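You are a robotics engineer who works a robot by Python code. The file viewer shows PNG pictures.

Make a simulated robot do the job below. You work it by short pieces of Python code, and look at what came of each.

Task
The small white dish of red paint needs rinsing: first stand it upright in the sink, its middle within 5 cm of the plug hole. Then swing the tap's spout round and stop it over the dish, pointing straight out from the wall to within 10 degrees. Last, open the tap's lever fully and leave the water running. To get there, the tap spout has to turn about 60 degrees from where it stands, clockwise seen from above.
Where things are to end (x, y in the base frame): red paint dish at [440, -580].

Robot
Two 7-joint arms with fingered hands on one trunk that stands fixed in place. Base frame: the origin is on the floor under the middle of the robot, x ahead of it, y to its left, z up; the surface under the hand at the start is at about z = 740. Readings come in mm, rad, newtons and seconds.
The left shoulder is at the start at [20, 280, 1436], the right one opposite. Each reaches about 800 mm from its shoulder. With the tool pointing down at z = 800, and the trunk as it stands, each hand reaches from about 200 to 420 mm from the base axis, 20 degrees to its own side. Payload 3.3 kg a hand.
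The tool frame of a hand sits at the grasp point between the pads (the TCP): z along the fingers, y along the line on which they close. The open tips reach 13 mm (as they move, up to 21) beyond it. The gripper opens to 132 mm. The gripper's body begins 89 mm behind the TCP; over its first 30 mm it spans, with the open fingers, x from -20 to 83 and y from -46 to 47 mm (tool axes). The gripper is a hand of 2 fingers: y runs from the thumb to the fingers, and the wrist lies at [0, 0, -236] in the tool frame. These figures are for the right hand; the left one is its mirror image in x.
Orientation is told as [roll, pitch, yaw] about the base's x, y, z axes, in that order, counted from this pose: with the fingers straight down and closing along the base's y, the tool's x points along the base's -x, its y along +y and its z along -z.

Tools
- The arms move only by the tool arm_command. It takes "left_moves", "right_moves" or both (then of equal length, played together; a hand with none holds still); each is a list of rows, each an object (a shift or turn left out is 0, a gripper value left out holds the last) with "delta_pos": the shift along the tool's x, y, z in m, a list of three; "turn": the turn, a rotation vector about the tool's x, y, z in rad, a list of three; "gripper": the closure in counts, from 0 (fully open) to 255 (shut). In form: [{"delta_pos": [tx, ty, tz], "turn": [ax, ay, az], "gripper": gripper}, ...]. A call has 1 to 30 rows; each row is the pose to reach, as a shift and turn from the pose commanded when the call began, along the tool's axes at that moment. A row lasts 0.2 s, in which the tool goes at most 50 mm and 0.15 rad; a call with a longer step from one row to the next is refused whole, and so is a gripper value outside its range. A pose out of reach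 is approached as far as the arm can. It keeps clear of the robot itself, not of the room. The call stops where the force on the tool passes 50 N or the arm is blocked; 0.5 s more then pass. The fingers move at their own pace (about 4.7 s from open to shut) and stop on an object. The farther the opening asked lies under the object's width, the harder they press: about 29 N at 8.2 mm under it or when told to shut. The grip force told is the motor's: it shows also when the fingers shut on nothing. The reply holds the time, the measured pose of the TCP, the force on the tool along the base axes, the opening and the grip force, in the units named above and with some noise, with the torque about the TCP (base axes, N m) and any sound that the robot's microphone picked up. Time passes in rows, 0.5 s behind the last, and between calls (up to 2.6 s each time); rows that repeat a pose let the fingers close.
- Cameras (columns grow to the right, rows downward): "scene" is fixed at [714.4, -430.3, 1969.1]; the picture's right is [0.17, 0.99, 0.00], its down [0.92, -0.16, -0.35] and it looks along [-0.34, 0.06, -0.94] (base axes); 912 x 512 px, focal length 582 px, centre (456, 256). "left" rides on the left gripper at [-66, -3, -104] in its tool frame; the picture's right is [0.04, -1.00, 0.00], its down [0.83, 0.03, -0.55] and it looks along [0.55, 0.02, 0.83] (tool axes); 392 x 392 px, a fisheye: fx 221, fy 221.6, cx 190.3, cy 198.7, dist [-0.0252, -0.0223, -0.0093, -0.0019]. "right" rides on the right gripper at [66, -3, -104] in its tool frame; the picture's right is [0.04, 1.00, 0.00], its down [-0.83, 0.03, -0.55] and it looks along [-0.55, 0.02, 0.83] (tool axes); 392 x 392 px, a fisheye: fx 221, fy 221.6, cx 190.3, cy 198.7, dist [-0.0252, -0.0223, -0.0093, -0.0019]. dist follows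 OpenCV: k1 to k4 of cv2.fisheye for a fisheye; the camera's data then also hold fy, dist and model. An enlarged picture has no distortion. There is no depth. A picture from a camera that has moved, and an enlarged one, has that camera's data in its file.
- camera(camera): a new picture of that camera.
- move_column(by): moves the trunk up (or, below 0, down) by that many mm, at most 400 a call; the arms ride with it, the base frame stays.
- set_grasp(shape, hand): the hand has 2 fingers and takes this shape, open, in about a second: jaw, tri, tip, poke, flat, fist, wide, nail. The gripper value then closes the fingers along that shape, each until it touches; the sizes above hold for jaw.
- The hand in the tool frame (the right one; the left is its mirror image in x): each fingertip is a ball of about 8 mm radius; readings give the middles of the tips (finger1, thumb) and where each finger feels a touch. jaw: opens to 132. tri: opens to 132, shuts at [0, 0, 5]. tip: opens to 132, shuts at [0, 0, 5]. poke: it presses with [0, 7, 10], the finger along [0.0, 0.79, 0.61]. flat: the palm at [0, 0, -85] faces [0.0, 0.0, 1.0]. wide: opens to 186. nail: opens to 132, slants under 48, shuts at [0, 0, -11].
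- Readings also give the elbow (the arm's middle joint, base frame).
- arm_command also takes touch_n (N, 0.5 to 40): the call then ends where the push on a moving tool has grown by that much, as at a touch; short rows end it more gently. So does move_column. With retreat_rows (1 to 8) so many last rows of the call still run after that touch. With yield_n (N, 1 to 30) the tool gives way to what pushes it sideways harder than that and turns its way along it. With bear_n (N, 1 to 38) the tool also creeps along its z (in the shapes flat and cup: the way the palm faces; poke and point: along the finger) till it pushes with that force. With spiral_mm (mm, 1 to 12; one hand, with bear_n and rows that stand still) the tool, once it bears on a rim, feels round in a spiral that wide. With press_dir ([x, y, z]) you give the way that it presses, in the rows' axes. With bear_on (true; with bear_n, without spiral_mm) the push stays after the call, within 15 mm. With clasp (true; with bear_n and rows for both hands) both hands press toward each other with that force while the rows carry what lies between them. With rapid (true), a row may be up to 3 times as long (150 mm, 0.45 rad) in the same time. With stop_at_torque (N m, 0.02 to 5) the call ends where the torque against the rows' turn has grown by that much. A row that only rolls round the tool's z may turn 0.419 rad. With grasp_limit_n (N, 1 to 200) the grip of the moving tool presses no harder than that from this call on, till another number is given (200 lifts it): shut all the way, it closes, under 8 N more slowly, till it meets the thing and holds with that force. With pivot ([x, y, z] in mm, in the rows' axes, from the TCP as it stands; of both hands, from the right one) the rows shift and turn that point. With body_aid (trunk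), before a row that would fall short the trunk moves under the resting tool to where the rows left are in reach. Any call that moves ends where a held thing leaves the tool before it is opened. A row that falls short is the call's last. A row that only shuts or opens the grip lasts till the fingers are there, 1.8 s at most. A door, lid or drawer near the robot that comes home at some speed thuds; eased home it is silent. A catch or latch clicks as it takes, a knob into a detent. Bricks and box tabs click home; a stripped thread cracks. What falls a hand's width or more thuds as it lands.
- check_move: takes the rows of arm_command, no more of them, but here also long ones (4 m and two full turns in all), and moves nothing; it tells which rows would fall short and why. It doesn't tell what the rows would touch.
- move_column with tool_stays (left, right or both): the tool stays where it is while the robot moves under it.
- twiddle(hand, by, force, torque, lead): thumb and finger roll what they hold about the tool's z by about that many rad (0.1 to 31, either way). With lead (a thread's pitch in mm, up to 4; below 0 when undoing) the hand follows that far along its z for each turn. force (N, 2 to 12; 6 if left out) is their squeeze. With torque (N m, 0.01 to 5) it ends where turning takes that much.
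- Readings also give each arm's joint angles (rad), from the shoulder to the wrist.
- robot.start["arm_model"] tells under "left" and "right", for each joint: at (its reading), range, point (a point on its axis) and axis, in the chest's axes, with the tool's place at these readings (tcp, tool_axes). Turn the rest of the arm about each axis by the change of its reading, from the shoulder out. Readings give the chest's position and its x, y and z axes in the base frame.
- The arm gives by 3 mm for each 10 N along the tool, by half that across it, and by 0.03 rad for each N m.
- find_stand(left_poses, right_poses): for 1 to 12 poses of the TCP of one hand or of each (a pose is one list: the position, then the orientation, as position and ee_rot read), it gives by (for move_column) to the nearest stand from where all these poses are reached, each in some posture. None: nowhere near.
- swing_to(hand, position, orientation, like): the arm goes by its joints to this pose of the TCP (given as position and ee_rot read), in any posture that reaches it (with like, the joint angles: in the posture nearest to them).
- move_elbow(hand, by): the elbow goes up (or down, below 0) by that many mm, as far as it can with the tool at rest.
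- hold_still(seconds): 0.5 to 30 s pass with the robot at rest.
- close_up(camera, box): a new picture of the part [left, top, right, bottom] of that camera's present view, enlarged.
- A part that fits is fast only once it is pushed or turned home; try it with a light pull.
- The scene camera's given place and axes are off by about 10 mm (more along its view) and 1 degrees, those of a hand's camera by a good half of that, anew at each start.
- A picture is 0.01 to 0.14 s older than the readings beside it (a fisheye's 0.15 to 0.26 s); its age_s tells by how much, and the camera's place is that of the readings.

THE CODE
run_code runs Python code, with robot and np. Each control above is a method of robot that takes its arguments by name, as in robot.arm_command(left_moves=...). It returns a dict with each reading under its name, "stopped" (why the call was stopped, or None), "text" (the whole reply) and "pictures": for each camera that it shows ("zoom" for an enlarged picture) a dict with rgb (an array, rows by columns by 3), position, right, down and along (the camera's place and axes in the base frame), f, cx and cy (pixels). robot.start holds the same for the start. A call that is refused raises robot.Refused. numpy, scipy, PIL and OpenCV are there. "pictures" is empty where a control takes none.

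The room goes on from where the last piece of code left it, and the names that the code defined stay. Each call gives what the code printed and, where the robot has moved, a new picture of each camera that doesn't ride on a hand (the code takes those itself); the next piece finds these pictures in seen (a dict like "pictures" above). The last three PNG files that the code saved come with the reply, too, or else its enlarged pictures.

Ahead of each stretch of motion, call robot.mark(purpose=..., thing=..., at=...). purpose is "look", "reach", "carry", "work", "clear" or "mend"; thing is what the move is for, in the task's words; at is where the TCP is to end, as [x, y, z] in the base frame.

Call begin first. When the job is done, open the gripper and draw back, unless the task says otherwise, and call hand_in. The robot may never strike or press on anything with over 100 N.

Request:
begin()

```text
The code runs in /workdir/runs/start0.
clock: 0.0
left_position: [281.5, -43.8, 1371.9]
left_ee_rot: [0.0, 0.0, 0.0]
left_contact_force: [-0.1, 0.7, 1.3]
left_moment: [-0.05, -0.02, 0.01]
left_width: 132.0
left_finger_force: 0.1
left_shape: jaw
left_fingertips: [[0.1, 73.7, 5.6], [0.1, -75.1, 5.2]]
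left_joint angles: [2.625, -0.3, -1.89, 1.396, -1.0, 1.089, -1.278]
left_elbow: [162.0, 168.2, 1667.3]
right_position: [376.0, -424.7, 1316.2]
right_ee_rot: [-0.001, 0.0, -0.001]
right_contact_force: [-0.4, -0.3, -0.5]
right_moment: [0.0, -0.01, -0.01]
right_width: 131.9
right_finger_force: 0.1
right_shape: jaw
right_fingertips: [[0.3, 73.8, 5.0], [-0.2, -74.4, 5.1]]
right_joint angles: [-0.518, 2.454, 0.538, 1.639, -1.314, 0.719, 0.634]
right_elbow: [157.1, -453.5, 1628.1]
trunk travel left (down, up): [-717.0, 44.0]
chest position: [4.4, -3.9, 1435.6]
chest axes: [[1.0, 0.0004, -0.0032], [-0.0004, 1.0, 0.0022], [0.0032, -0.0022, 1.0]]
at 0 s; pictures: scene
```

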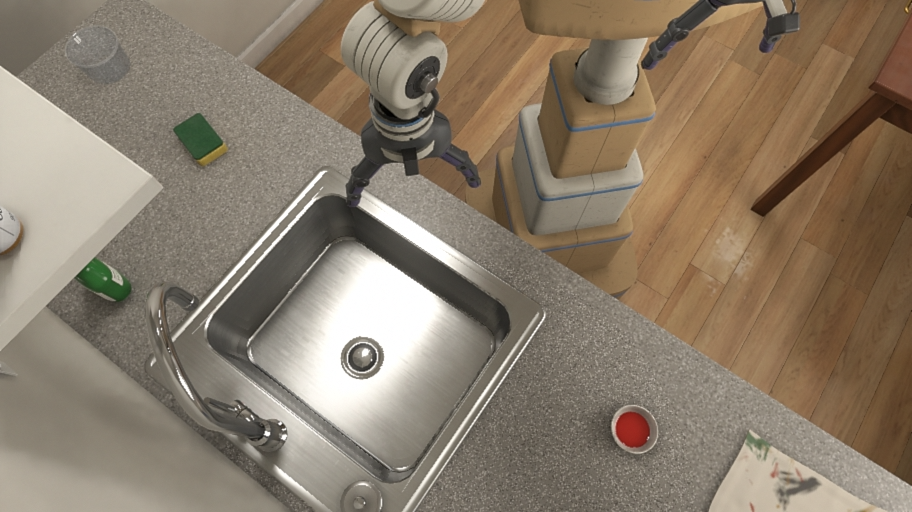

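```python
import json
from PIL import Image
print({k:(v if k!='pictures' else None) for k,v in robot.start.items()})
sc=robot.start['pictures']['scene']
print({k:v for k,v in sc.items() if k!='rgb'})
L=robot.camera(camera='left')['pictures']['left']; R=robot.camera(camera='right')['pictures']['right']
print({k:v for k,v in L.items() if k!='rgb'});print({k:v for k,v in R.items() if k!='rgb'})
Image.fromarray(sc['rgb']).resize((1824,1024),Image.LANCZOS).save('scene0.png')
Image.fromarray(L['rgb']).resize((980,980),Image.LANCZOS).save('L0.png')
Image.fromarray(R['rgb']).resize((980,980),Image.LANCZOS).save('R0.png')
L0,R0=L,R
```

```text
{'stopped': None, 'text': 'clock: 0.0\nleft_position: [281.5, -43.8, 1371.9]\nleft_ee_rot: [0.0, 0.0, 0.0]\nleft_contact_force: [-0.1, 0.7, 1.3]\nleft_moment: [-0.05, -0.02, 0.01]\nleft_width: 132.0\nleft_finger_force: 0.1\nleft_shape: jaw\nleft_fingertips: [[0.1, 73.7, 5.6], [0.1, -75.1, 5.2]]\nleft_joint angles: [2.625, -0.3, -1.89, 1.396, -1.0, 1.089, -1.278]\nleft_elbow: [162.0, 168.2, 1667.3]\nright_position: [376.0, -424.7, 1316.2]\nright_ee_rot: [-0.001, 0.0, -0.001]\nright_contact_force: [-0.4, -0.3, -0.5]\nright_moment: [0.0, -0.01, -0.01]\nright_width: 131.9\nright_finger_force: 0.1\nright_shape: jaw\nright_fingertips: [[0.3, 73.8, 5.0], [-0.2, -74.4, 5.1]]\nright_joint angles: [-0.518, 2.454, 0.538, 1.639, -1.314, 0.719, 0.634]\nright_elbow: [157.1, -453.5, 1628.1]\ntrunk travel left (down, up): [-717.0, 44.0]\nchest position: [4.4, -3.9, 1435.6]\nchest axes: [[1.0, 0.0004, -0.0032], [-0.0004, 1.0, 0.0022], [0.0032, -0.0022, 1.0]]', 'clock': 0.0, 'left_position': [281.5, -43.8, 1371.9], 'left_ee_rot': [0.0, 0.0, 0.0], 'left_contact_force': [-0.1, 0.7, 1.3], 'left_moment': [-0.05, -0.02, 0.01], 'left_width': 132.0, 'left_finger_force':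 0.1, 'left_shape': 'jaw', 'left_fingertips': [[0.1, 73.7, 5.6], [0.1, -75.1, 5.2]], 'left_joint angles': [2.625, -0.3, -1.89, 1.396, -1.0, 1.089, -1.278], 'left_elbow': [162.0, 168.2, 1667.3], 'right_position': [376.0, -424.7, 1316.2], 'right_ee_rot': [-0.001, 0.0, -0.001], 'right_contact_force': [-0.4, -0.3, -0.5], 'right_moment': [0.0, -0.01, -0.01], 'right_width': 131.9, 'right_finger_force': 0.1, 'right_shape': 'jaw', 'right_fingertips': [[0.3, 73.8, 5.0], [-0.2, -74.4, 5.1]], 'right_joint angles': [-0.518, 2.454, 0.538, 1.639, -1.314, 0.719, 0.634], 'right_elbow': [157.1, -453.5, 1628.1], 'trunk travel left (down, up)': [-717.0, 44.0], 'chest position': [4.4, -3.9, 1435.6], 'chest axes': [[1.0, 0.0004, -0.0032], [-0.0004, 1.0, 0.0022], [0.0032, -0.0022, 1.0]], 'pictures': None, 'arm_model': {'left': {'at': [2.62498, -0.2995, -1.89054, 1.39626, -1.00025, 1.08874, -1.27671], 'range': [[-1.15192, 2.96706], [-0.40143, 2.56563], [-2.56563, 2.56563], [0.03491, 2.51327], [-1.46608, 1.46608], [-2.00713, 2.00713], [-3.00197, 3.00197]], 'point': [[15.8, 217.3, 0.5], [15.8, 283.4, 0.3], [56.8, 257.8, 73.1], [156.4, 172.3, 231.6], [211.5, -18.5, 208.1], [271.7, -36.8, 175.7], [272.0, -37.0, 120.7]], 'axis': [[0.0, -1.0, 0.0022], [-0.8709, 0.0011, 0.4915], [-0.4696, 0.2932, -0.8328], [0.8723, 0.2995, -0.3864], [-0.4388, 0.1311, -0.889], [0.2897, 0.9571, -0.0019], [-0.0055, 0.0036, 1.0]], 'slides': [False, False, False, False, False, False, False], 'tcp': [273.0, -37.7, -60.6], 'tool_axes': [[-1.0, -0.0001, -0.0055], [-0.0001, 1.0, -0.0036], [0.0055, -0.0036, -1.0]]}, 'right': {'at': [-0.51854, 2.45463, 0.53721, 1.63886, -1.31458, 0.71838, 0.63303], 'range': [[-1.15192, 2.96706], [-0.40143, 2.56563], [-2.56563, 2.56563], [0.03491, 2.51327], [-1.46608, 1.46608], [-2.00713, 2.00713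], [-3.00197, 3.00197]], 'point': [[15.8, -211.0, 1.4], [15.8, -277.1, 1.6], [49.1, -332.3, 60.5], [152.5, -450.1, 193.8], [339.1, -380.6, 175.5], [367.0, -418.3, 122.5], [367.3, -418.5, 67.5]], 'axis': [[0.0, -1.0, 0.0022], [-0.87, 0.0011, 0.493], [0.3812, -0.6327, 0.6741], [-0.1766, 0.6658, 0.7249], [0.442, -0.6044, 0.6628], [0.806, 0.5919, 0.0022], [0.0055, -0.0037, -1.0]], 'slides': [False, False, False, False, False, False, False], 'tcp': [368.3, -419.2, -113.9], 'tool_axes': [[-1.0, -0.0003, -0.0055], [-0.0003, 1.0, -0.0037], [0.0055, -0.0037, -1.0]]}}}
{'position': array([ 714.4, -430.3, 1969.1]), 'right': array([0.1713, 0.9852, 0.    ]), 'down': array([ 0.9234, -0.1606, -0.3486]), 'along': array([-0.3434,  0.0597, -0.9373]), 'f': 582.4, 'cx': 456.0, 'cy': 256.0, 'age_s': 0.094}
{'position': array([ 348.9,  -45.9, 1477.6]), 'right': array([-0.0414, -0.9992, -0.002 ]), 'down': array([-0.8324,  0.0334,  0.5531]), 'along': array([-0.5526,  0.0246, -0.8332]), 'f': 221.0, 'cx': 190.3, 'cy': 198.7, 'fy': 221.6, 'dist': array([-0.0252, -0.0223, -0.0093, -0.0019]), 'model': 'fisheye', 'age_s': 0.18}
{'position': array([ 310. , -426.7, 1420.2]), 'right': array([-0.0414,  0.9991,  0.0011]), 'down': array([0.8334, 0.034 , 0.5515]), 'along': array([ 0.551 ,  0.0238, -0.8341]), 'f': 221.0, 'cx': 190.3, 'cy': 198.7, 'fy': 221.6, 'dist': array([-0.0252, -0.0223, -0.0093, -0.0019]), 'model': 'fisheye', 'age_s': 0.2}
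at 0 s; pictures: scene0.png, L0.png, R0.png
```

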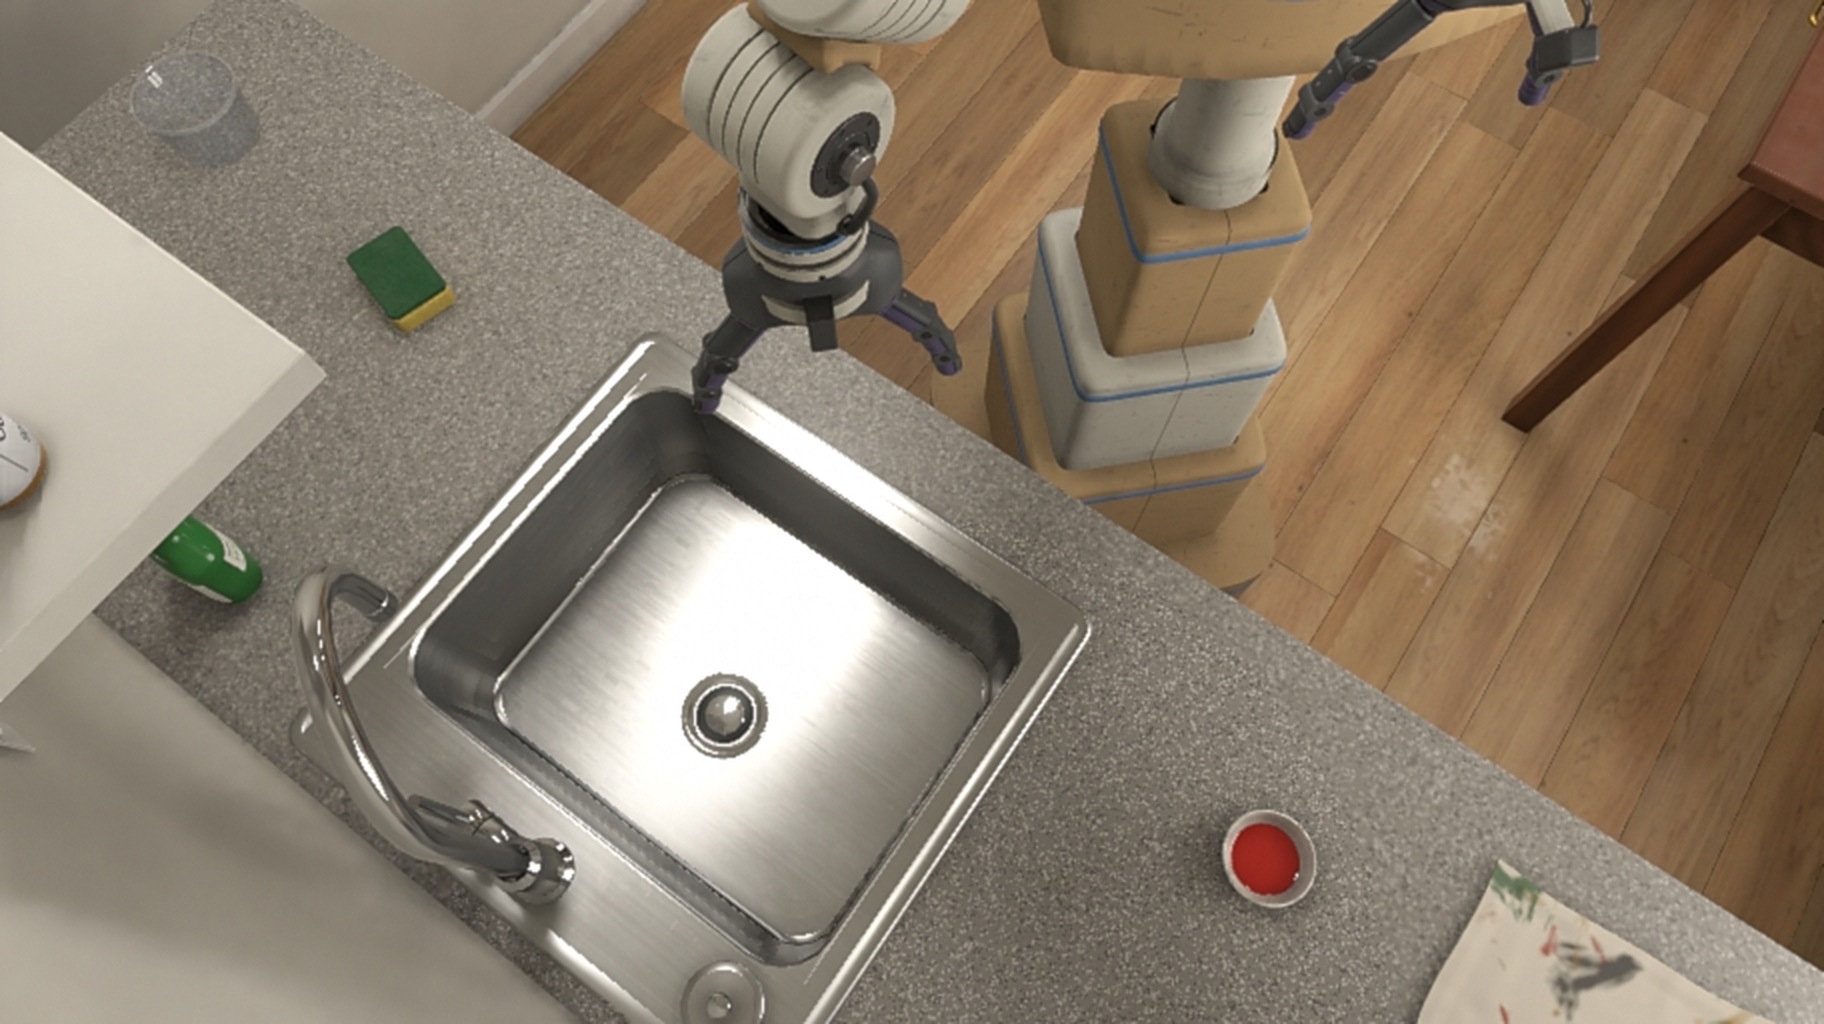

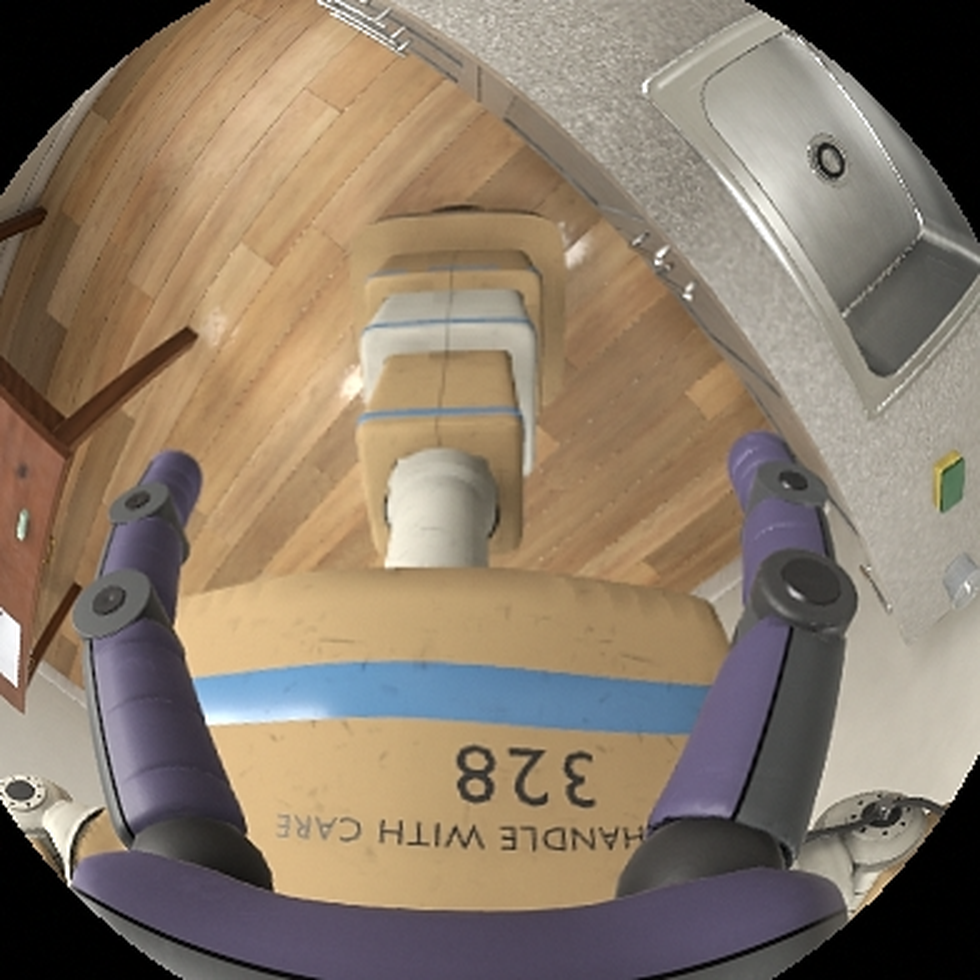

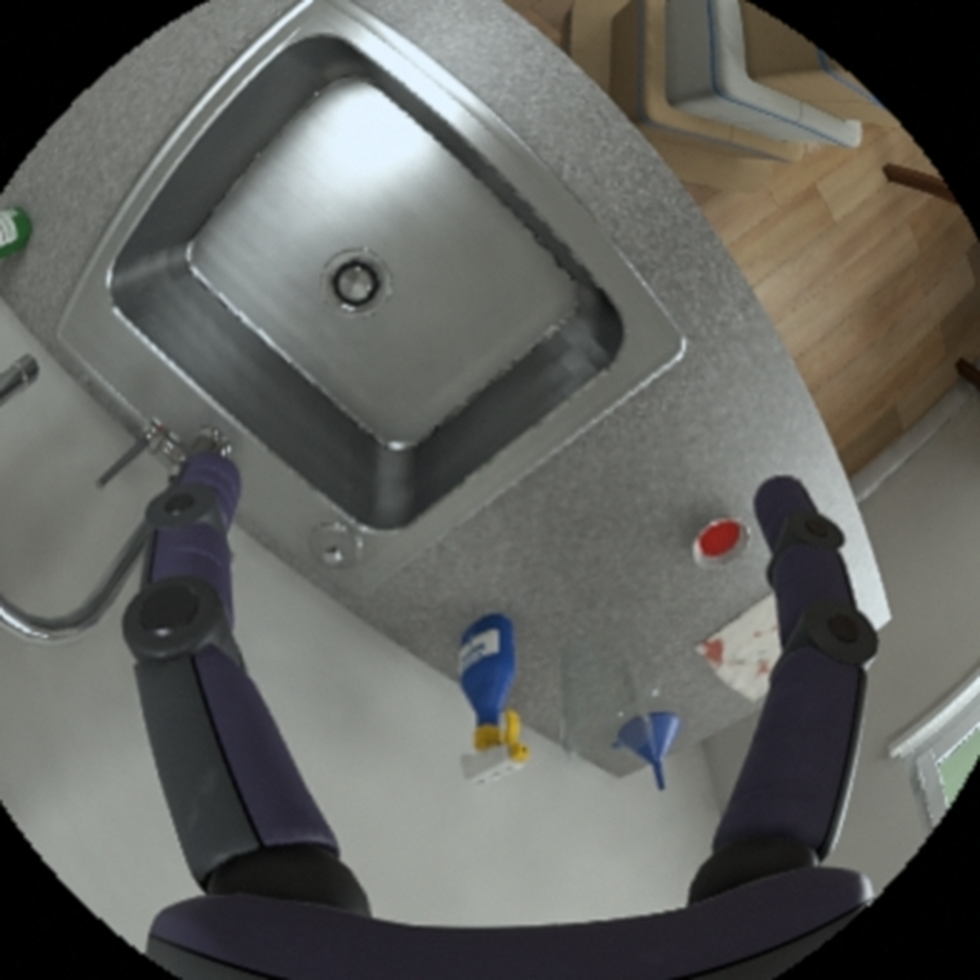

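```python
import cv2
from scipy.spatial.transform import Rotation as Rot
np.set_printoptions(precision=3,suppress=True)
def ray(c,u,v):
    if c.get('model')=='fisheye':
        K=np.array([[c['f'],0,c['cx']],[0,c['fy'],c['cy']],[0,0,1.]])
        p=cv2.fisheye.undistortPoints(np.array([[[u,v]]],float),K,np.array(c['dist'],float))[0,0]
        x,y=p
    else:
        x=(u-c['cx'])/c['f']; y=(v-c['cy'])/c.get('fy',c['f'])
    d=np.array(c['right'])*x+np.array(c['down'])*y+np.array(c['along'])
    return np.array(c['position'],float),d/np.linalg.norm(d)
def onz(c,u,v,z):
    o,d=ray(c,u,v); return o+d*(z-o[2])/d[2]
def proj(c,P):
    q=np.array(P,float)-np.array(c['position']); x,y,z=q@np.array(c['right']),q@np.array(c['down']),q@np.array(c['along'])
    if c.get('model')=='fisheye':
        r=np.hypot(x,y); th=np.arctan2(r,z); k=c['dist']; td=th*(1+k[0]*th**2+k[1]*th**4+k[2]*th**6+k[3]*th**8)
        return np.array([c['cx']+c['f']*td*x/r,c['cy']+c['fy']*td*y/r])
    return np.array([c['cx']+c['f']*x/z,c['cy']+c.get('fy',c['f'])*y/z])
def tri(*obs):
    A=np.zeros((3,3));b=np.zeros(3);rs=[]
    for c,u,v in obs:
        o,d=ray(c,u,v);M=np.eye(3)-np.outer(d,d);A+=M;b+=M@o;rs.append((o,M))
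    P=np.linalg.solve(A,b)
    return P,[round(float(np.linalg.norm(M@(P-o))),1) for o,M in rs]
print('drain',tri((sc,362.5,357.5),(R0,355/2.5,283/2.5),(L0,830/2.5,159/2.5)))
print('dish',tri((sc,633,429.5),(R0,719/2.5,539/2.5)))
print('corner',tri((sc,545,313),(R0,685/2.5,346/2.5),(L0,645/2.5,90/2.5)))
print('corner2',tri((sc,327,167),(L0,872/2.5,413/2.5)))
print('plug',tri((sc,359,503),(R0,335/2.5,550/2.5)))
print('spout',tri((sc,193,303),(R0,33/2.5,367/2.5)))
z1=robot.close_up(camera='scene',box=[130,270,330,470])['pictures']['zoom']
z2=robot.close_up(camera='scene',box=[590,385,680,475])['pictures']['zoom']
z3=robot.close_up(camera='right',box=[0,130,130,270])['pictures']['zoom']
print(z1['rgb'].shape,z2['rgb'].shape,z3['rgb'].shape,{k:v for k,v in z3.items() if k!='rgb'})
```

```text
drain (array([ 448.956, -582.608,  727.793]), [6.6, 8.7, 6.3])
dish (array([ 695.973, -110.082,  914.329]), [5.1, 5.1])
corner (array([ 458.869, -215.361,  908.816]), [8.0, 6.7, 6.6])
corner2 (array([  85.283, -591.693,  902.936]), [0.8, 0.8])
plug (array([ 735.2  , -590.614,  904.901]), [8.9, 8.9])
spout (array([ 408.198, -783.043, 1101.551]), [6.2, 6.2])
(512, 912, 3) (512, 912, 3) (392, 392, 3) {'position': array([ 310. , -426.7, 1420.2]), 'right': array([-0.041,  0.999,  0.001]), 'down': array([0.833, 0.034, 0.551]), 'along': array([ 0.551,  0.024, -0.834]), 'f': 360.2, 'cx': 492.8, 'cy': 191.8, 'age_s': 0.2}
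at 0 s; pictures: 004_zoom.png, 005_zoom.png, 006_zoom.png
```

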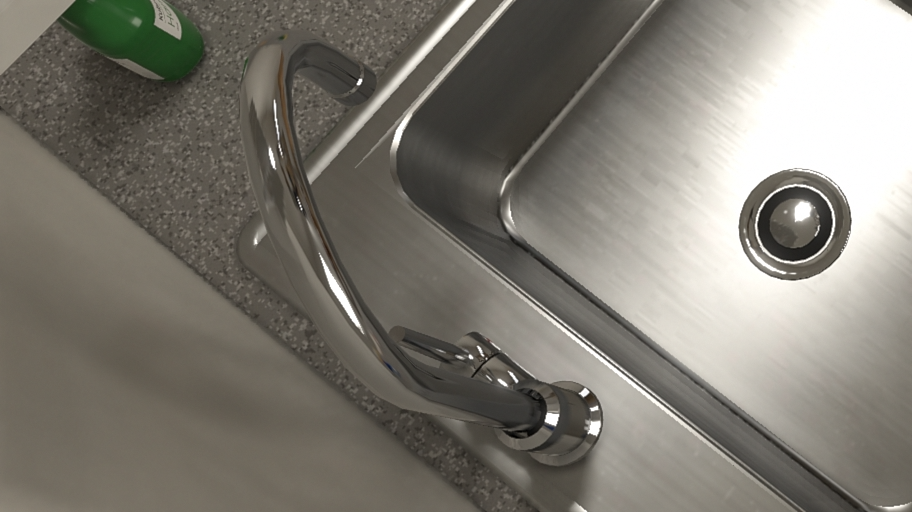

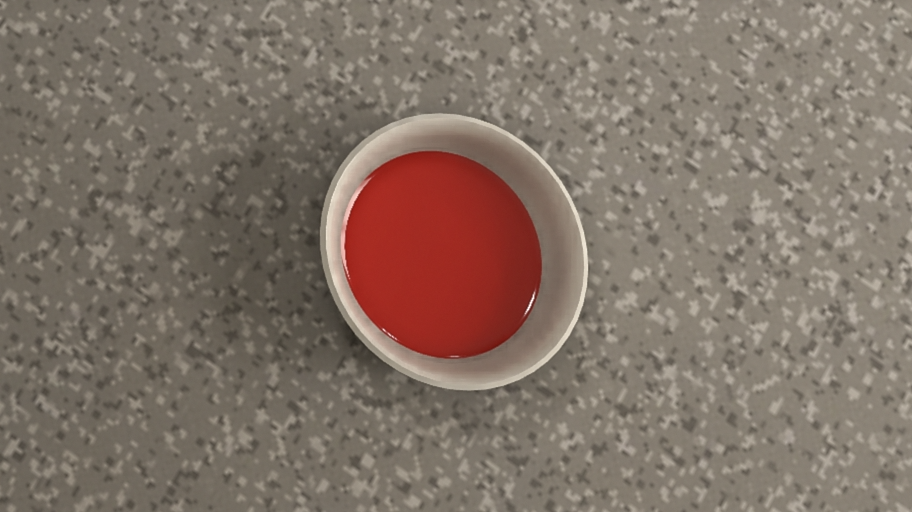

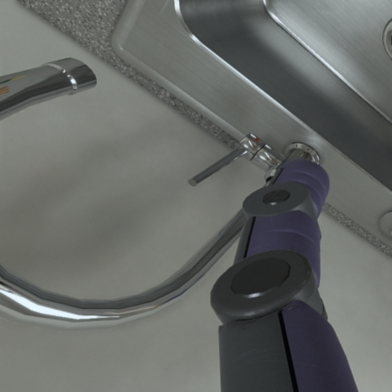

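```python
z4=robot.close_up(camera='scene',box=[190,385,300,460])['pictures']['zoom']
z5=robot.close_up(camera='right',box=[35,155,95,215])['pictures']['zoom']
z6=robot.close_up(camera='right',box=[265,193,310,238])['pictures']['zoom']
def sv(c,name,s=2.5):
    im=Image.fromarray(c['rgb']); im.resize((int(im.width*s),int(im.height*s)),Image.LANCZOS).save(name)
sv(z4,'a.png',1.5);sv(z5,'b.png');sv(z6,'c.png')
```

```text
at 0 s; pictures: a.png, b.png, c.png
```

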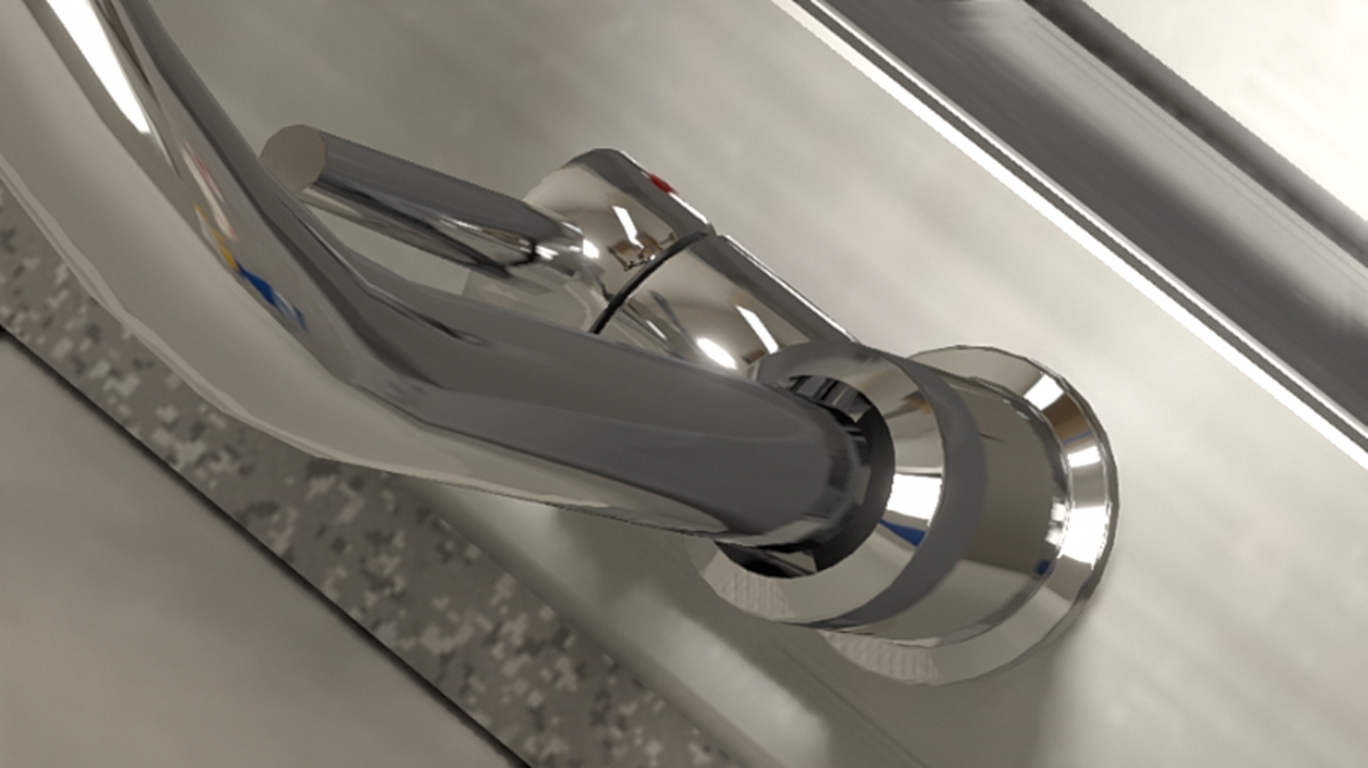

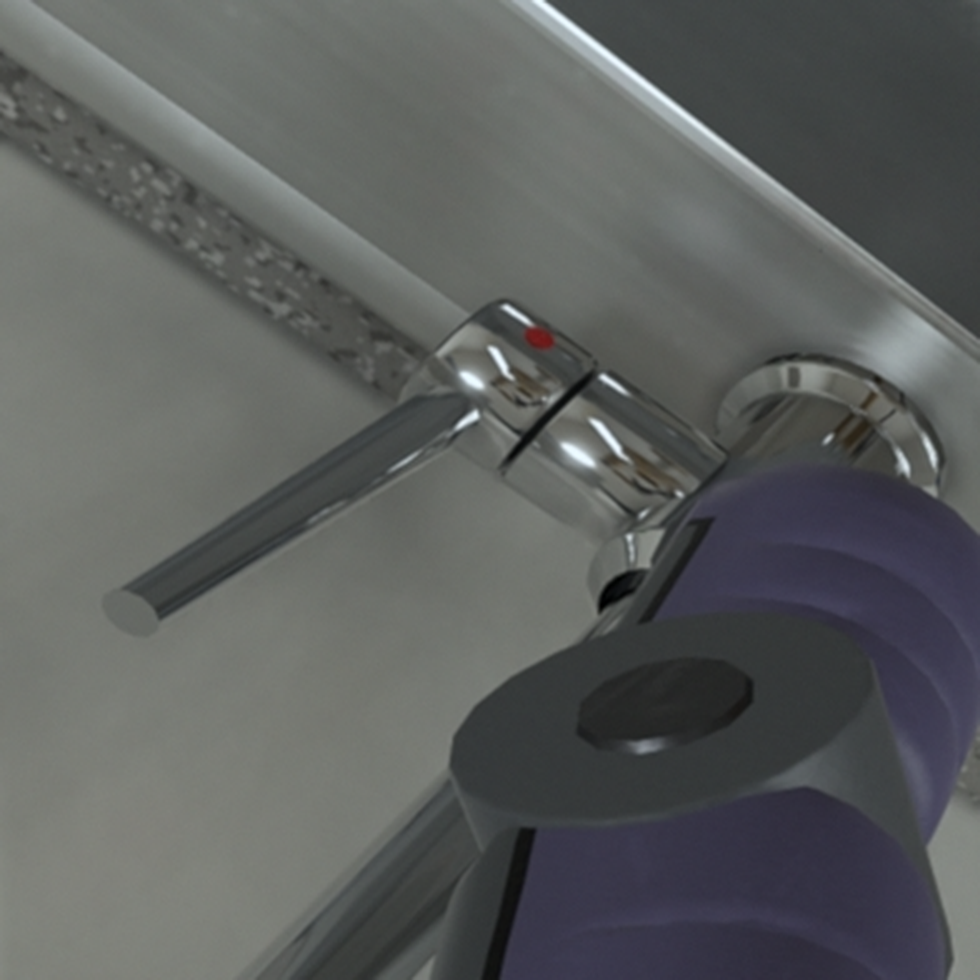

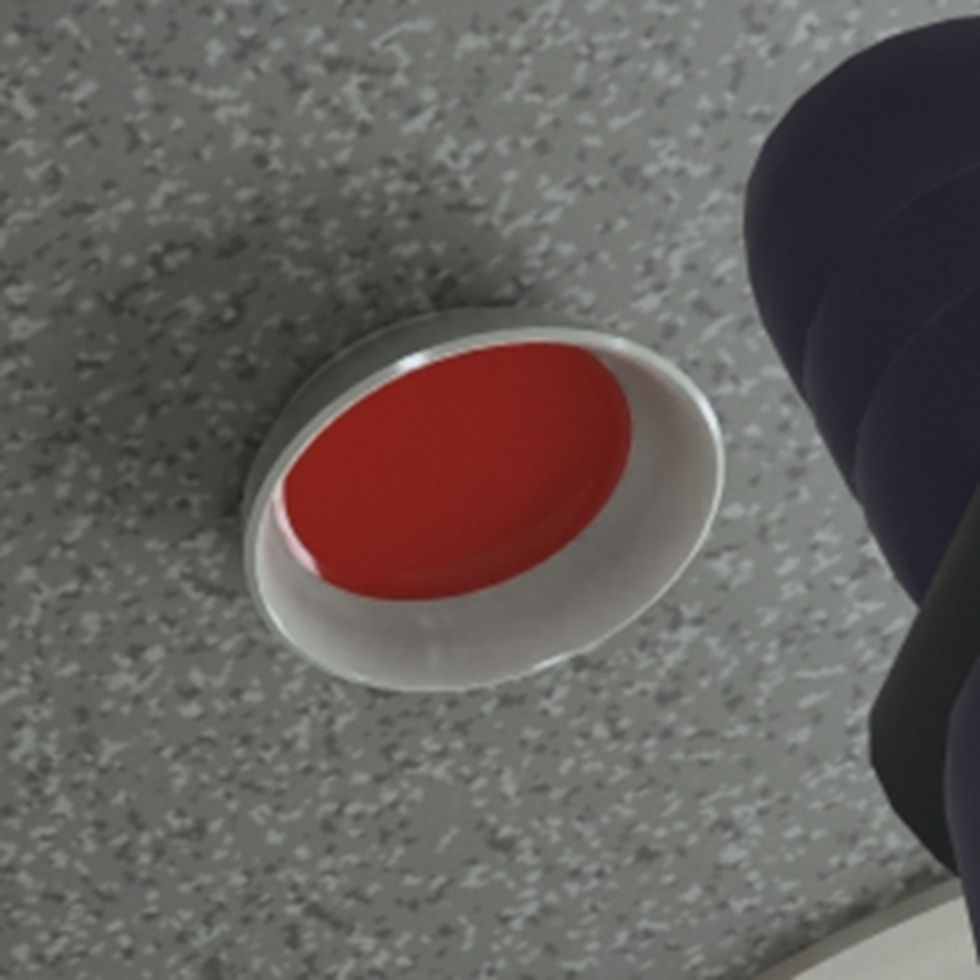

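```python
z7=robot.close_up(camera='scene',box=[320,120,500,222])['pictures']['zoom']
z8=robot.close_up(camera='scene',box=[630,0,810,102])['pictures']['zoom']
z9=robot.close_up(camera='right',box=[117,88,167,138])['pictures']['zoom']
z10=robot.close_up(camera='left',box=[307,39,357,89])['pictures']['zoom']
sv(z7,'a.png',1.5);sv(z8,'b.png',1.5)
Image.fromarray(np.hstack([z9['rgb'],z10['rgb']])).resize((1568,784),Image.LANCZOS).save('c.png')
print('lever tip',tri((z4,293/1.5,160/1.5),(z5,130/2.5,613/2.5)))
print('red dot',tri((z4,663/1.5,185/1.5),(z5,539/2.5,337/2.5)))
print('lever root',tri((z4,555/1.5,255/1.5),(z5,445/2.5,415/2.5)))
for P in ([376,-424.7+73.8,1311.2],[376,-424.7-74.4,1311.2]): print(proj(z7,P)*1.5)
for P in ([281.5,-43.8+73.7,1366.3],[281.5,-43.8-75.1,1366.7]): print(proj(z8,P)*1.5)
```

```text
lever tip (array([ 550.983, -782.791, 1055.309]), [6.6, 6.6])
red dot (array([ 545.226, -764.677,  945.034]), [6.9, 6.9])
lever root (array([ 556.181, -777.373,  963.905]), [5.8, 5.8])
[1150.772  454.034]
[273.728 590.321]
[939.866 368.479]
[ 89.957 491.094]
at 0 s; pictures: a.png, b.png, c.png
```

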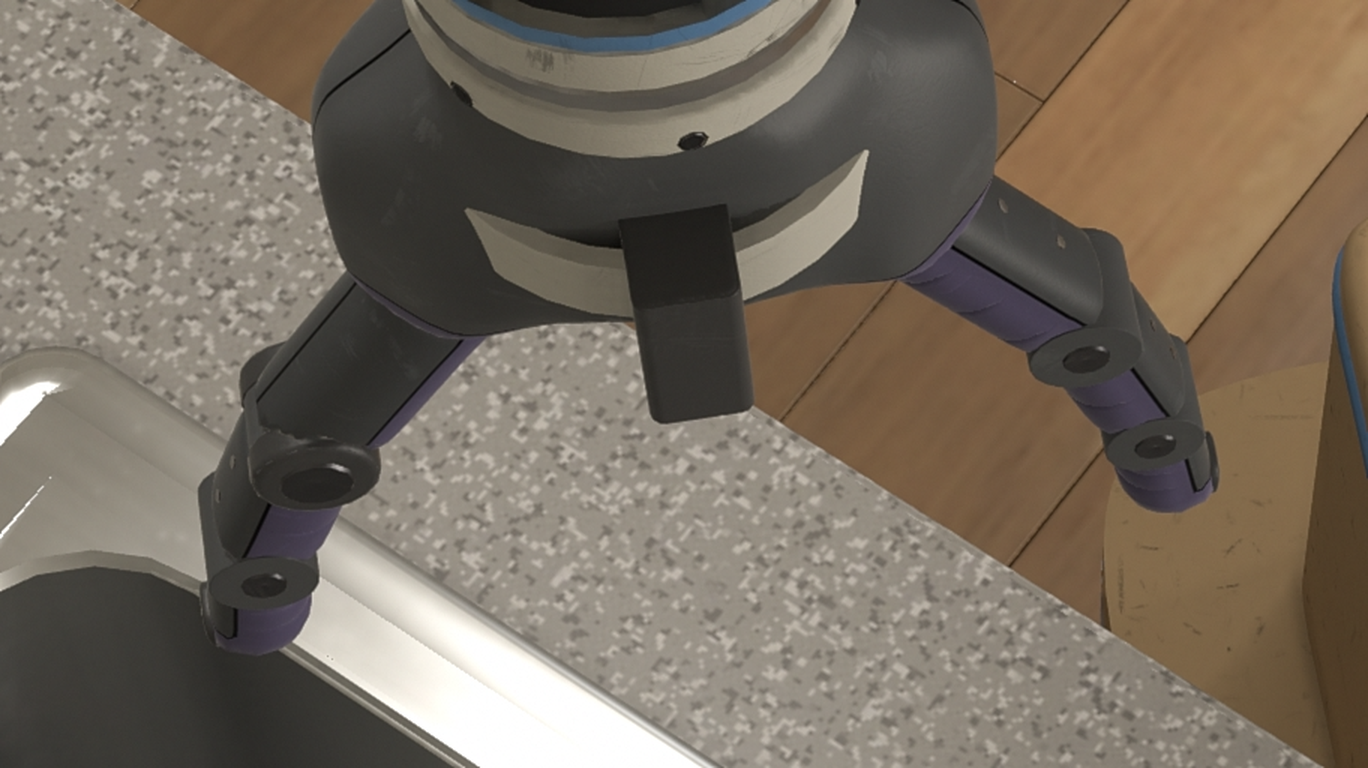

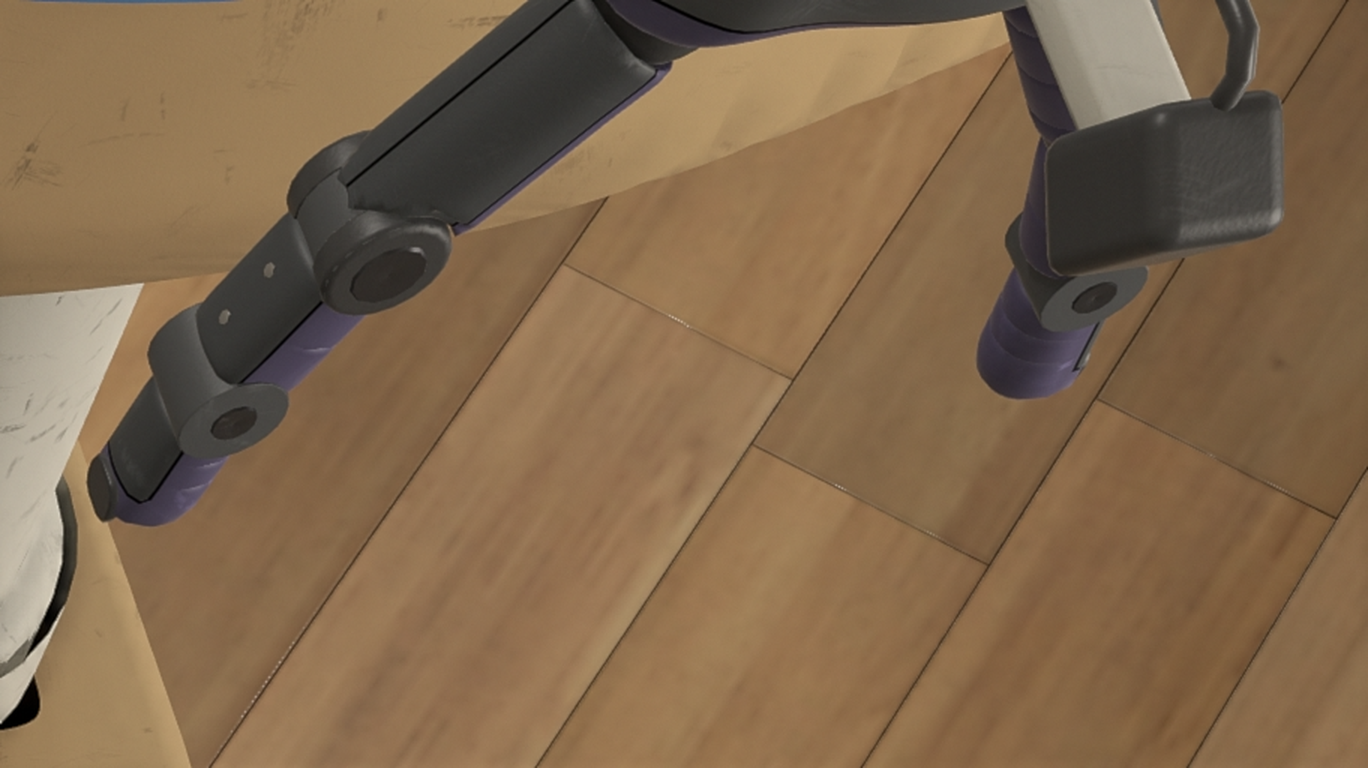

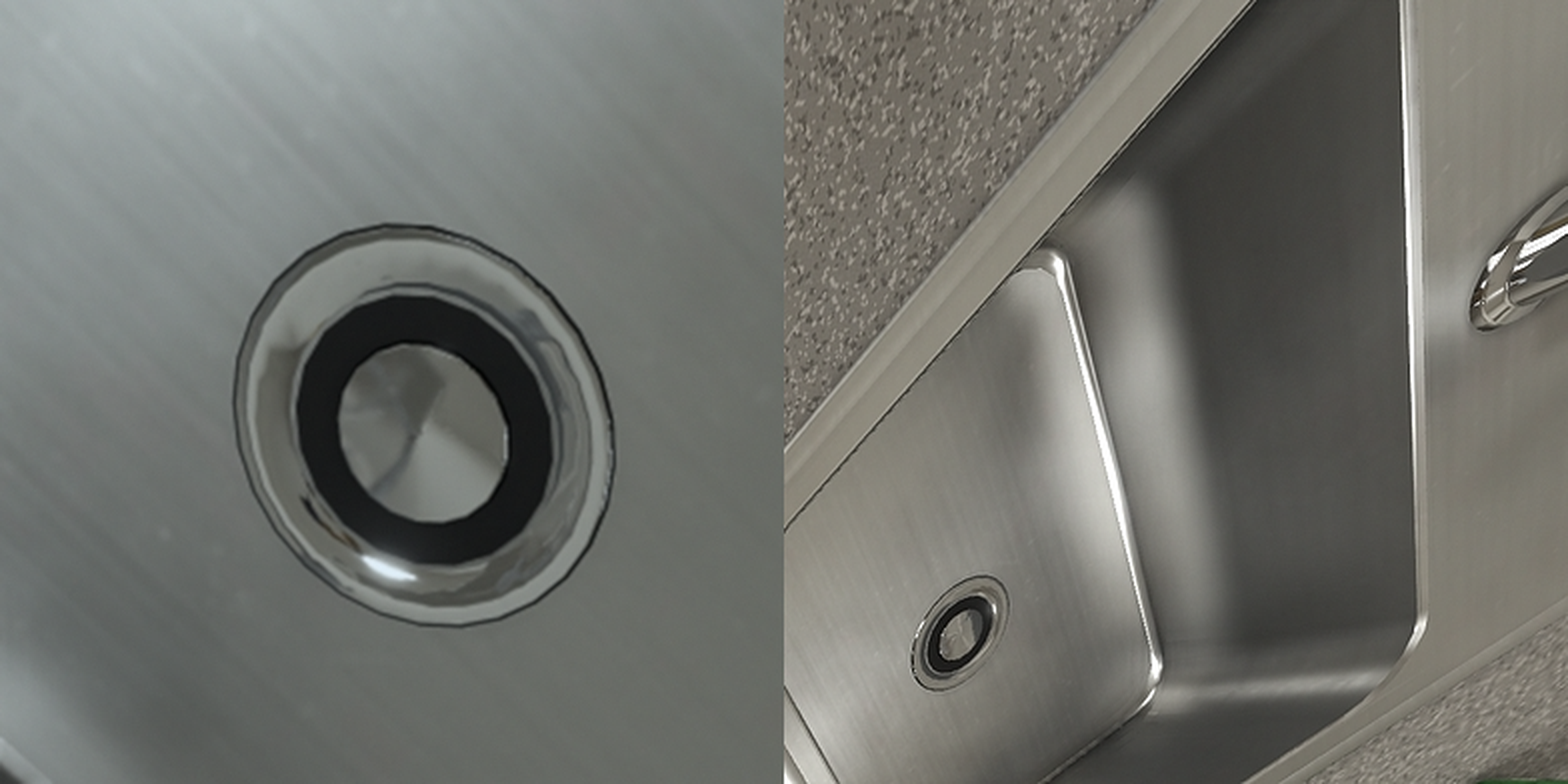

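```python
def projN(c,P):
    q=P-np.array(c['position']); x,y,z=q@np.array(c['right']),q@np.array(c['down']),q@np.array(c['along'])
    if c.get('model')=='fisheye':
        r=np.hypot(x,y); th=np.arctan2(r,z); k=c['dist']; td=th*(1+k[0]*th**2+k[1]*th**4+k[2]*th**6+k[3]*th**8)
        return np.stack([c['cx']+c['f']*td*x/r,c['cy']+c['fy']*td*y/r],-1)
    return np.stack([c['cx']+c['f']*x/z,c['cy']+c.get('fy',c['f'])*y/z],-1)
def ortho(c,ctr,half,res):
    g=np.arange(-half,half,res); X,Y=np.meshgrid(g,g)
    P=np.stack([ctr[0]+X,ctr[1]+Y,np.full_like(X,ctr[2])],-1)
    uv=projN(c,P).astype(np.float32)
    im=cv2.remap(c['rgb'],uv[...,0]-.5,uv[...,1]-.5,cv2.INTER_LINEAR)
    return im
def zoom_at(name,base,P,halfmm):
    pts=np.array([[P[0]+a,P[1]+b,P[2]] for a in(-halfmm,halfmm) for b in (-halfmm,halfmm)],float)
    uv=projN(base,pts); H,W=base['rgb'].shape[:2]
    box=[max(0,uv[:,0].min()),max(0,uv[:,1].min()),min(W,uv[:,0].max()),min(H,uv[:,1].max())]
    return robot.close_up(camera=name,box=[int(round(b)) for b in box])['pictures']['zoom']
def hp(im,s=1.2):
    g=cv2.cvtColor(im,cv2.COLOR_RGB2GRAY).astype(np.float32); return cv2.GaussianBlur(g,(0,0),s)-cv2.GaussianBlur(g,(0,0),7)
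def match(ca,cb,P,half=70,res=1.,t=25):
    A=hp(ortho(ca,P,half,res));B=hp(ortho(cb,P,half,res)); n=A.shape[0]//2
    r=cv2.matchTemplate(B,A[n-t:n+t,n-t:n+t],cv2.TM_CCOEFF_NORMED)
    _,m,_,loc=cv2.minMaxLoc(r); x,y=loc
    dx=dy=0
    if 0<x<r.shape[1]-1 and 0<y<r.shape[0]-1:
        dx=.5*(r[y,x-1]-r[y,x+1])/(r[y,x-1]-2*r[y,x]+r[y,x+1]); dy=.5*(r[y-1,x]-r[y+1,x])/(r[y-1,x]-2*r[y,x]+r[y+1,x])
    d=np.array([x+dx-(n-t),y+dy-(n-t),0])*res
    return m,d
M=[]
bases={'scene':sc,'right':R0,'left':L0}
for P in ([600,-180,900],[520,-130,900],[700,-330,900],[330,-270,900],[200,-400,900],[120,-750,900],[300,-880,900],[620,-20,900],[40,-580,900],[400,-190,900]):
    P=np.array(P,float); zs=zoom_at('scene',sc,P,70); ob=[('scene',zs,projN(zs,P))]
    for nm in('right','left'):
        uv=projN(bases[nm],P)
        if not(8<uv[0]<384 and 8<uv[1]<384) or np.hypot(uv[0]-190,uv[1]-198)>215: continue
        try: zz=zoom_at(nm,bases[nm],P,60)
        except Exception as e: print(e); continue
        m,d=match(zs,zz,P); print(P,nm,round(m,2),d)
        if m>0.45: ob.append((nm,zz,projN(zz,P+d)))
    if len(ob)>1: M.append(('counter',P,ob))
for P in ([250,200,0],[200,450,0],[0,500,0],[400,500,0],[-150,-400,0],[-400,-500,0],[300,800,0],[-300,400,0]):
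    P=np.array(P,float)
    uv=projN(sc,P)
    if not(8<uv[0]<904 and 8<uv[1]<504): continue
    zs=zoom_at('scene',sc,P,200); ob=[('scene',zs,projN(zs,P))]
    for nm in('right','left'):
        uv=projN(bases[nm],P)
        if not(8<uv[0]<384 and 8<uv[1]<384) or np.hypot(uv[0]-190,uv[1]-198)>215: continue
        try: zz=zoom_at(nm,bases[nm],P,180)
        except Exception as e: print(e); continue
        m,d=match(zs,zz,P,half=200,res=2.,t=55); print(P,nm,round(m,2),d)
        if m>0.5: ob.append((nm,zz,projN(zz,P+d)))
    if len(ob)>1: M.append(('floor',P,ob))
```

```text
[ 600. -180.  900.] right 0.97 [-1.744 11.668  0.   ]
[ 520. -130.  900.] right 0.98 [-1.789 11.273  0.   ]
[ 520. -130.  900.] left 0.97 [-5.623 -7.134  0.   ]
[ 700. -330.  900.] right 0.97 [-1.959 12.604  0.   ]
[ 330. -270.  900.] right 0.98 [-1.311 11.146  0.   ]
[ 330. -270.  900.] left 0.98 [-5.748 -4.208  0.   ]
[ 200. -400.  900.] right 0.95 [-0.558 11.591  0.   ]
[ 200. -400.  900.] left 0.99 [-6.19  -2.007  0.   ]
[ 120. -750.  900.] right 0.95 [ 1.716 14.505  0.   ]
[ 120. -750.  900.] left 0.99 [-7.966  1.149  0.   ]
[ 300. -880.  900.] right 0.44 [ 1.549 16.983  0.   ]
[620. -20. 900.] right 0.19 [  5.529 -23.491   0.   ]
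[  40. -580.  900.] left 0.98 [-7.241  0.23   0.   ]
[ 400. -190.  900.] right 0.93 [-1.558 11.223  0.   ]
[ 400. -190.  900.] left 0.96 [-5.329 -5.267  0.   ]
[250. 200.   0.] right 0.14 [ 38. -90.   0.]
[250. 200.   0.] left 0.17 [ 15.995 -30.081   0.   ]
[200. 450.   0.] right 0.7 [-19.51  13.73   0.  ]
[200. 450.   0.] left 0.95 [-18.426   1.742   0.   ]
[  0. 500.   0.] right 0.19 [86.43  46.335  0.   ]
[  0. 500.   0.] left 0.93 [-18.702   5.102   0.   ]
[400. 500.   0.] right 0.7 [-20.936  13.007   0.   ]
[400. 500.   0.] left 0.7 [-18.603  -0.661   0.   ]
[-150. -400.    0.] right 0.33 [-22.  90.   0.]
[-150. -400.    0.] left 0.07 [ 36.269 -23.749   0.   ]
[-400. -500.    0.] left 0.21 [ 90. -76.   0.]
[300. 800.   0.] right 0.92 [-21.549  14.405   0.   ]
[300. 800.   0.] left 0.9 [-15.804  -1.758   0.   ]
[-300.  400.    0.] left 0.12 [ 60. -90.   0.]
at 0 s; pictures: 058_zoom.png, 059_zoom.png, 060_zoom.png
```

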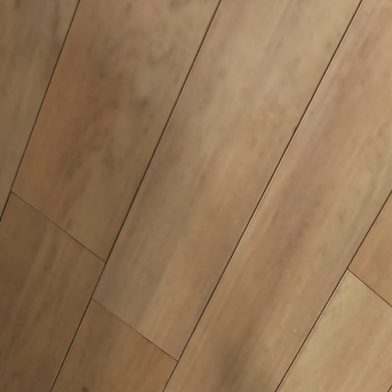

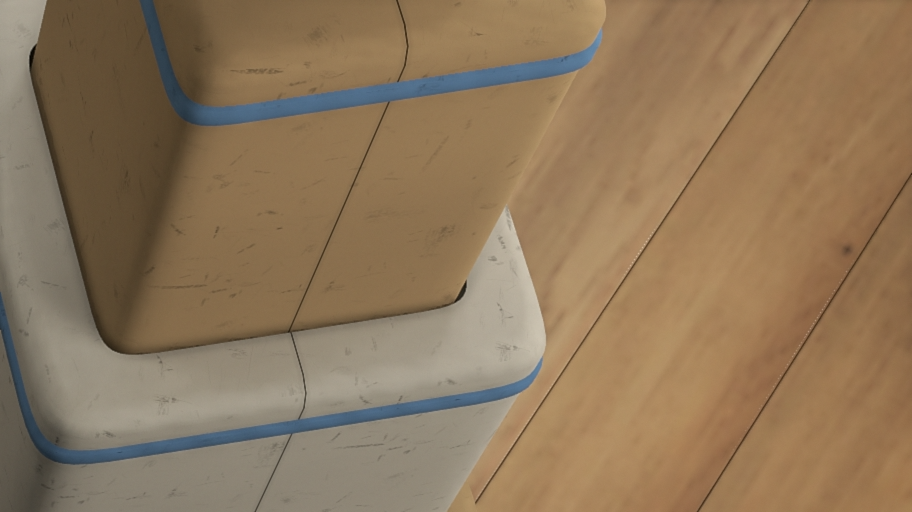

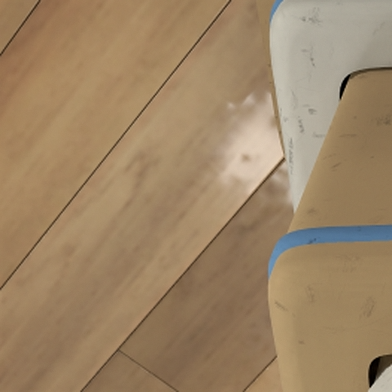

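```python
from scipy.optimize import least_squares
CAL={k:np.zeros(6) for k in bases}
def corr(c,name,p=None):
    p=CAL[name] if p is None else p
    Rm=np.stack([c['right'],c['down'],c['along']],1).astype(float)
    R2=Rm@Rot.from_rotvec(p[3:]).as_matrix()
    d=dict(c); d['position']=np.array(c['position'])+Rm@p[:3]; d['right'],d['down'],d['along']=R2.T
    return d
known=[('scene',z7,np.array([1165,472])/1.5,[375.7,-350.9,1311.2]),('scene',z7,np.array([262,610])/1.5,[376.2,-499.1,1311.2]),
('scene',z8,np.array([1027,350])/1.5,[281.4,29.9,1366.3]),('scene',z8,np.array([160,478])/1.5,[281.4,-118.9,1366.7]),
('right',R0,np.array([781,503])/2.5,[375.7,-350.9,1311.2]),('right',R0,np.array([213,480])/2.5,[376.2,-499.1,1311.2]),
('left',L0,np.array([175,477])/2.5,[281.4,29.9,1366.3]),('left',L0,np.array([760,461])/2.5,[281.4,-118.9,1366.7])]
M2=M+[('free',np.array([551,-783,1055.]),[('scene',z4,np.array([293,160])/1.5),('right',z5,np.array([130,613])/2.5)]),
('free',np.array([545,-765,945.]),[('scene',z4,np.array([663,185])/1.5),('right',z5,np.array([539,337])/2.5)]),
('free',np.array([449,-582,730.]),[('scene',z1,np.array([795,224.])),('right',z9,np.array([424,425])/2),('left',z10,np.array([961-784,633])/2)])]
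def perp(c,uv,P):
    o,d=ray(c,*uv); return np.cross(d,np.array(P,float)-o)
def bundle(M2,known):
    names=['scene','right','left']
    def f(x):
        cal={n:x[6*i:6*i+6] for i,n in enumerate(names)}; h=x[18]; r=[]
        r+=list(cal['scene']/[8,8,15,.015,.015,.015])
        for n in names[1:]: r+=list(cal[n]/[4,4,6,.008,.008,.008])
        for n,c,uv,P in known: r+=list(perp(corr(c,n,cal[n]),uv,P)/1.5)
        for i,(k,_,ob) in enumerate(M2):
            P=x[19+3*i:22+3*i]
            if k=='counter': r.append((P[2]-h)/.2)
            if k=='floor': r.append(P[2]/1.)
            for n,c,uv in ob: r+=list(perp(corr(c,n,cal[n]),uv,P)/{'counter':.5,'floor':1.5,'free':.7}[k])
        return np.array(r)
    x0=np.concatenate([np.zeros(18),[900]]+[m[1] for m in M2])
    s=least_squares(f,x0,x_scale='jac',loss='soft_l1'); x=s.x
    for i,n in enumerate(names): CAL[n]=x[6*i:6*i+6]; print(n,CAL[n][:3],np.degrees(CAL[n][3:]))
    cov=np.linalg.inv(s.jac.T@s.jac)
    print('h',x[18],np.sqrt(cov[18,18]),'cost',s.cost)
    for i,m in enumerate(M2):
        if m[0]=='free': print(x[19+3*i:22+3*i],np.sqrt(np.diag(cov)[19+3*i:22+3*i]))
    return x
x=bundle(M2,known); H=x[18]
S=corr(sc,'scene')
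```

```text
scene [ 0.144  3.107 25.62 ] [ 0.711 -0.171 -0.064]
right [-7.366 -3.533 -2.662] [ 0.224 -0.421 -0.179]
left [4.536 1.128 3.672] [-0.093  0.376 -0.275]
h 912.2295397985571 1.716621102698458 cost 10.523914779634573
[ 537.926 -773.223 1070.733] [1.967 1.938 2.338]
[ 531.546 -755.969  965.737] [2.009 1.993 2.6  ]
[ 440.42  -582.765  744.108] [2.065 1.852 2.889]
at 0 s; pictures: none, as the robot has not moved
```

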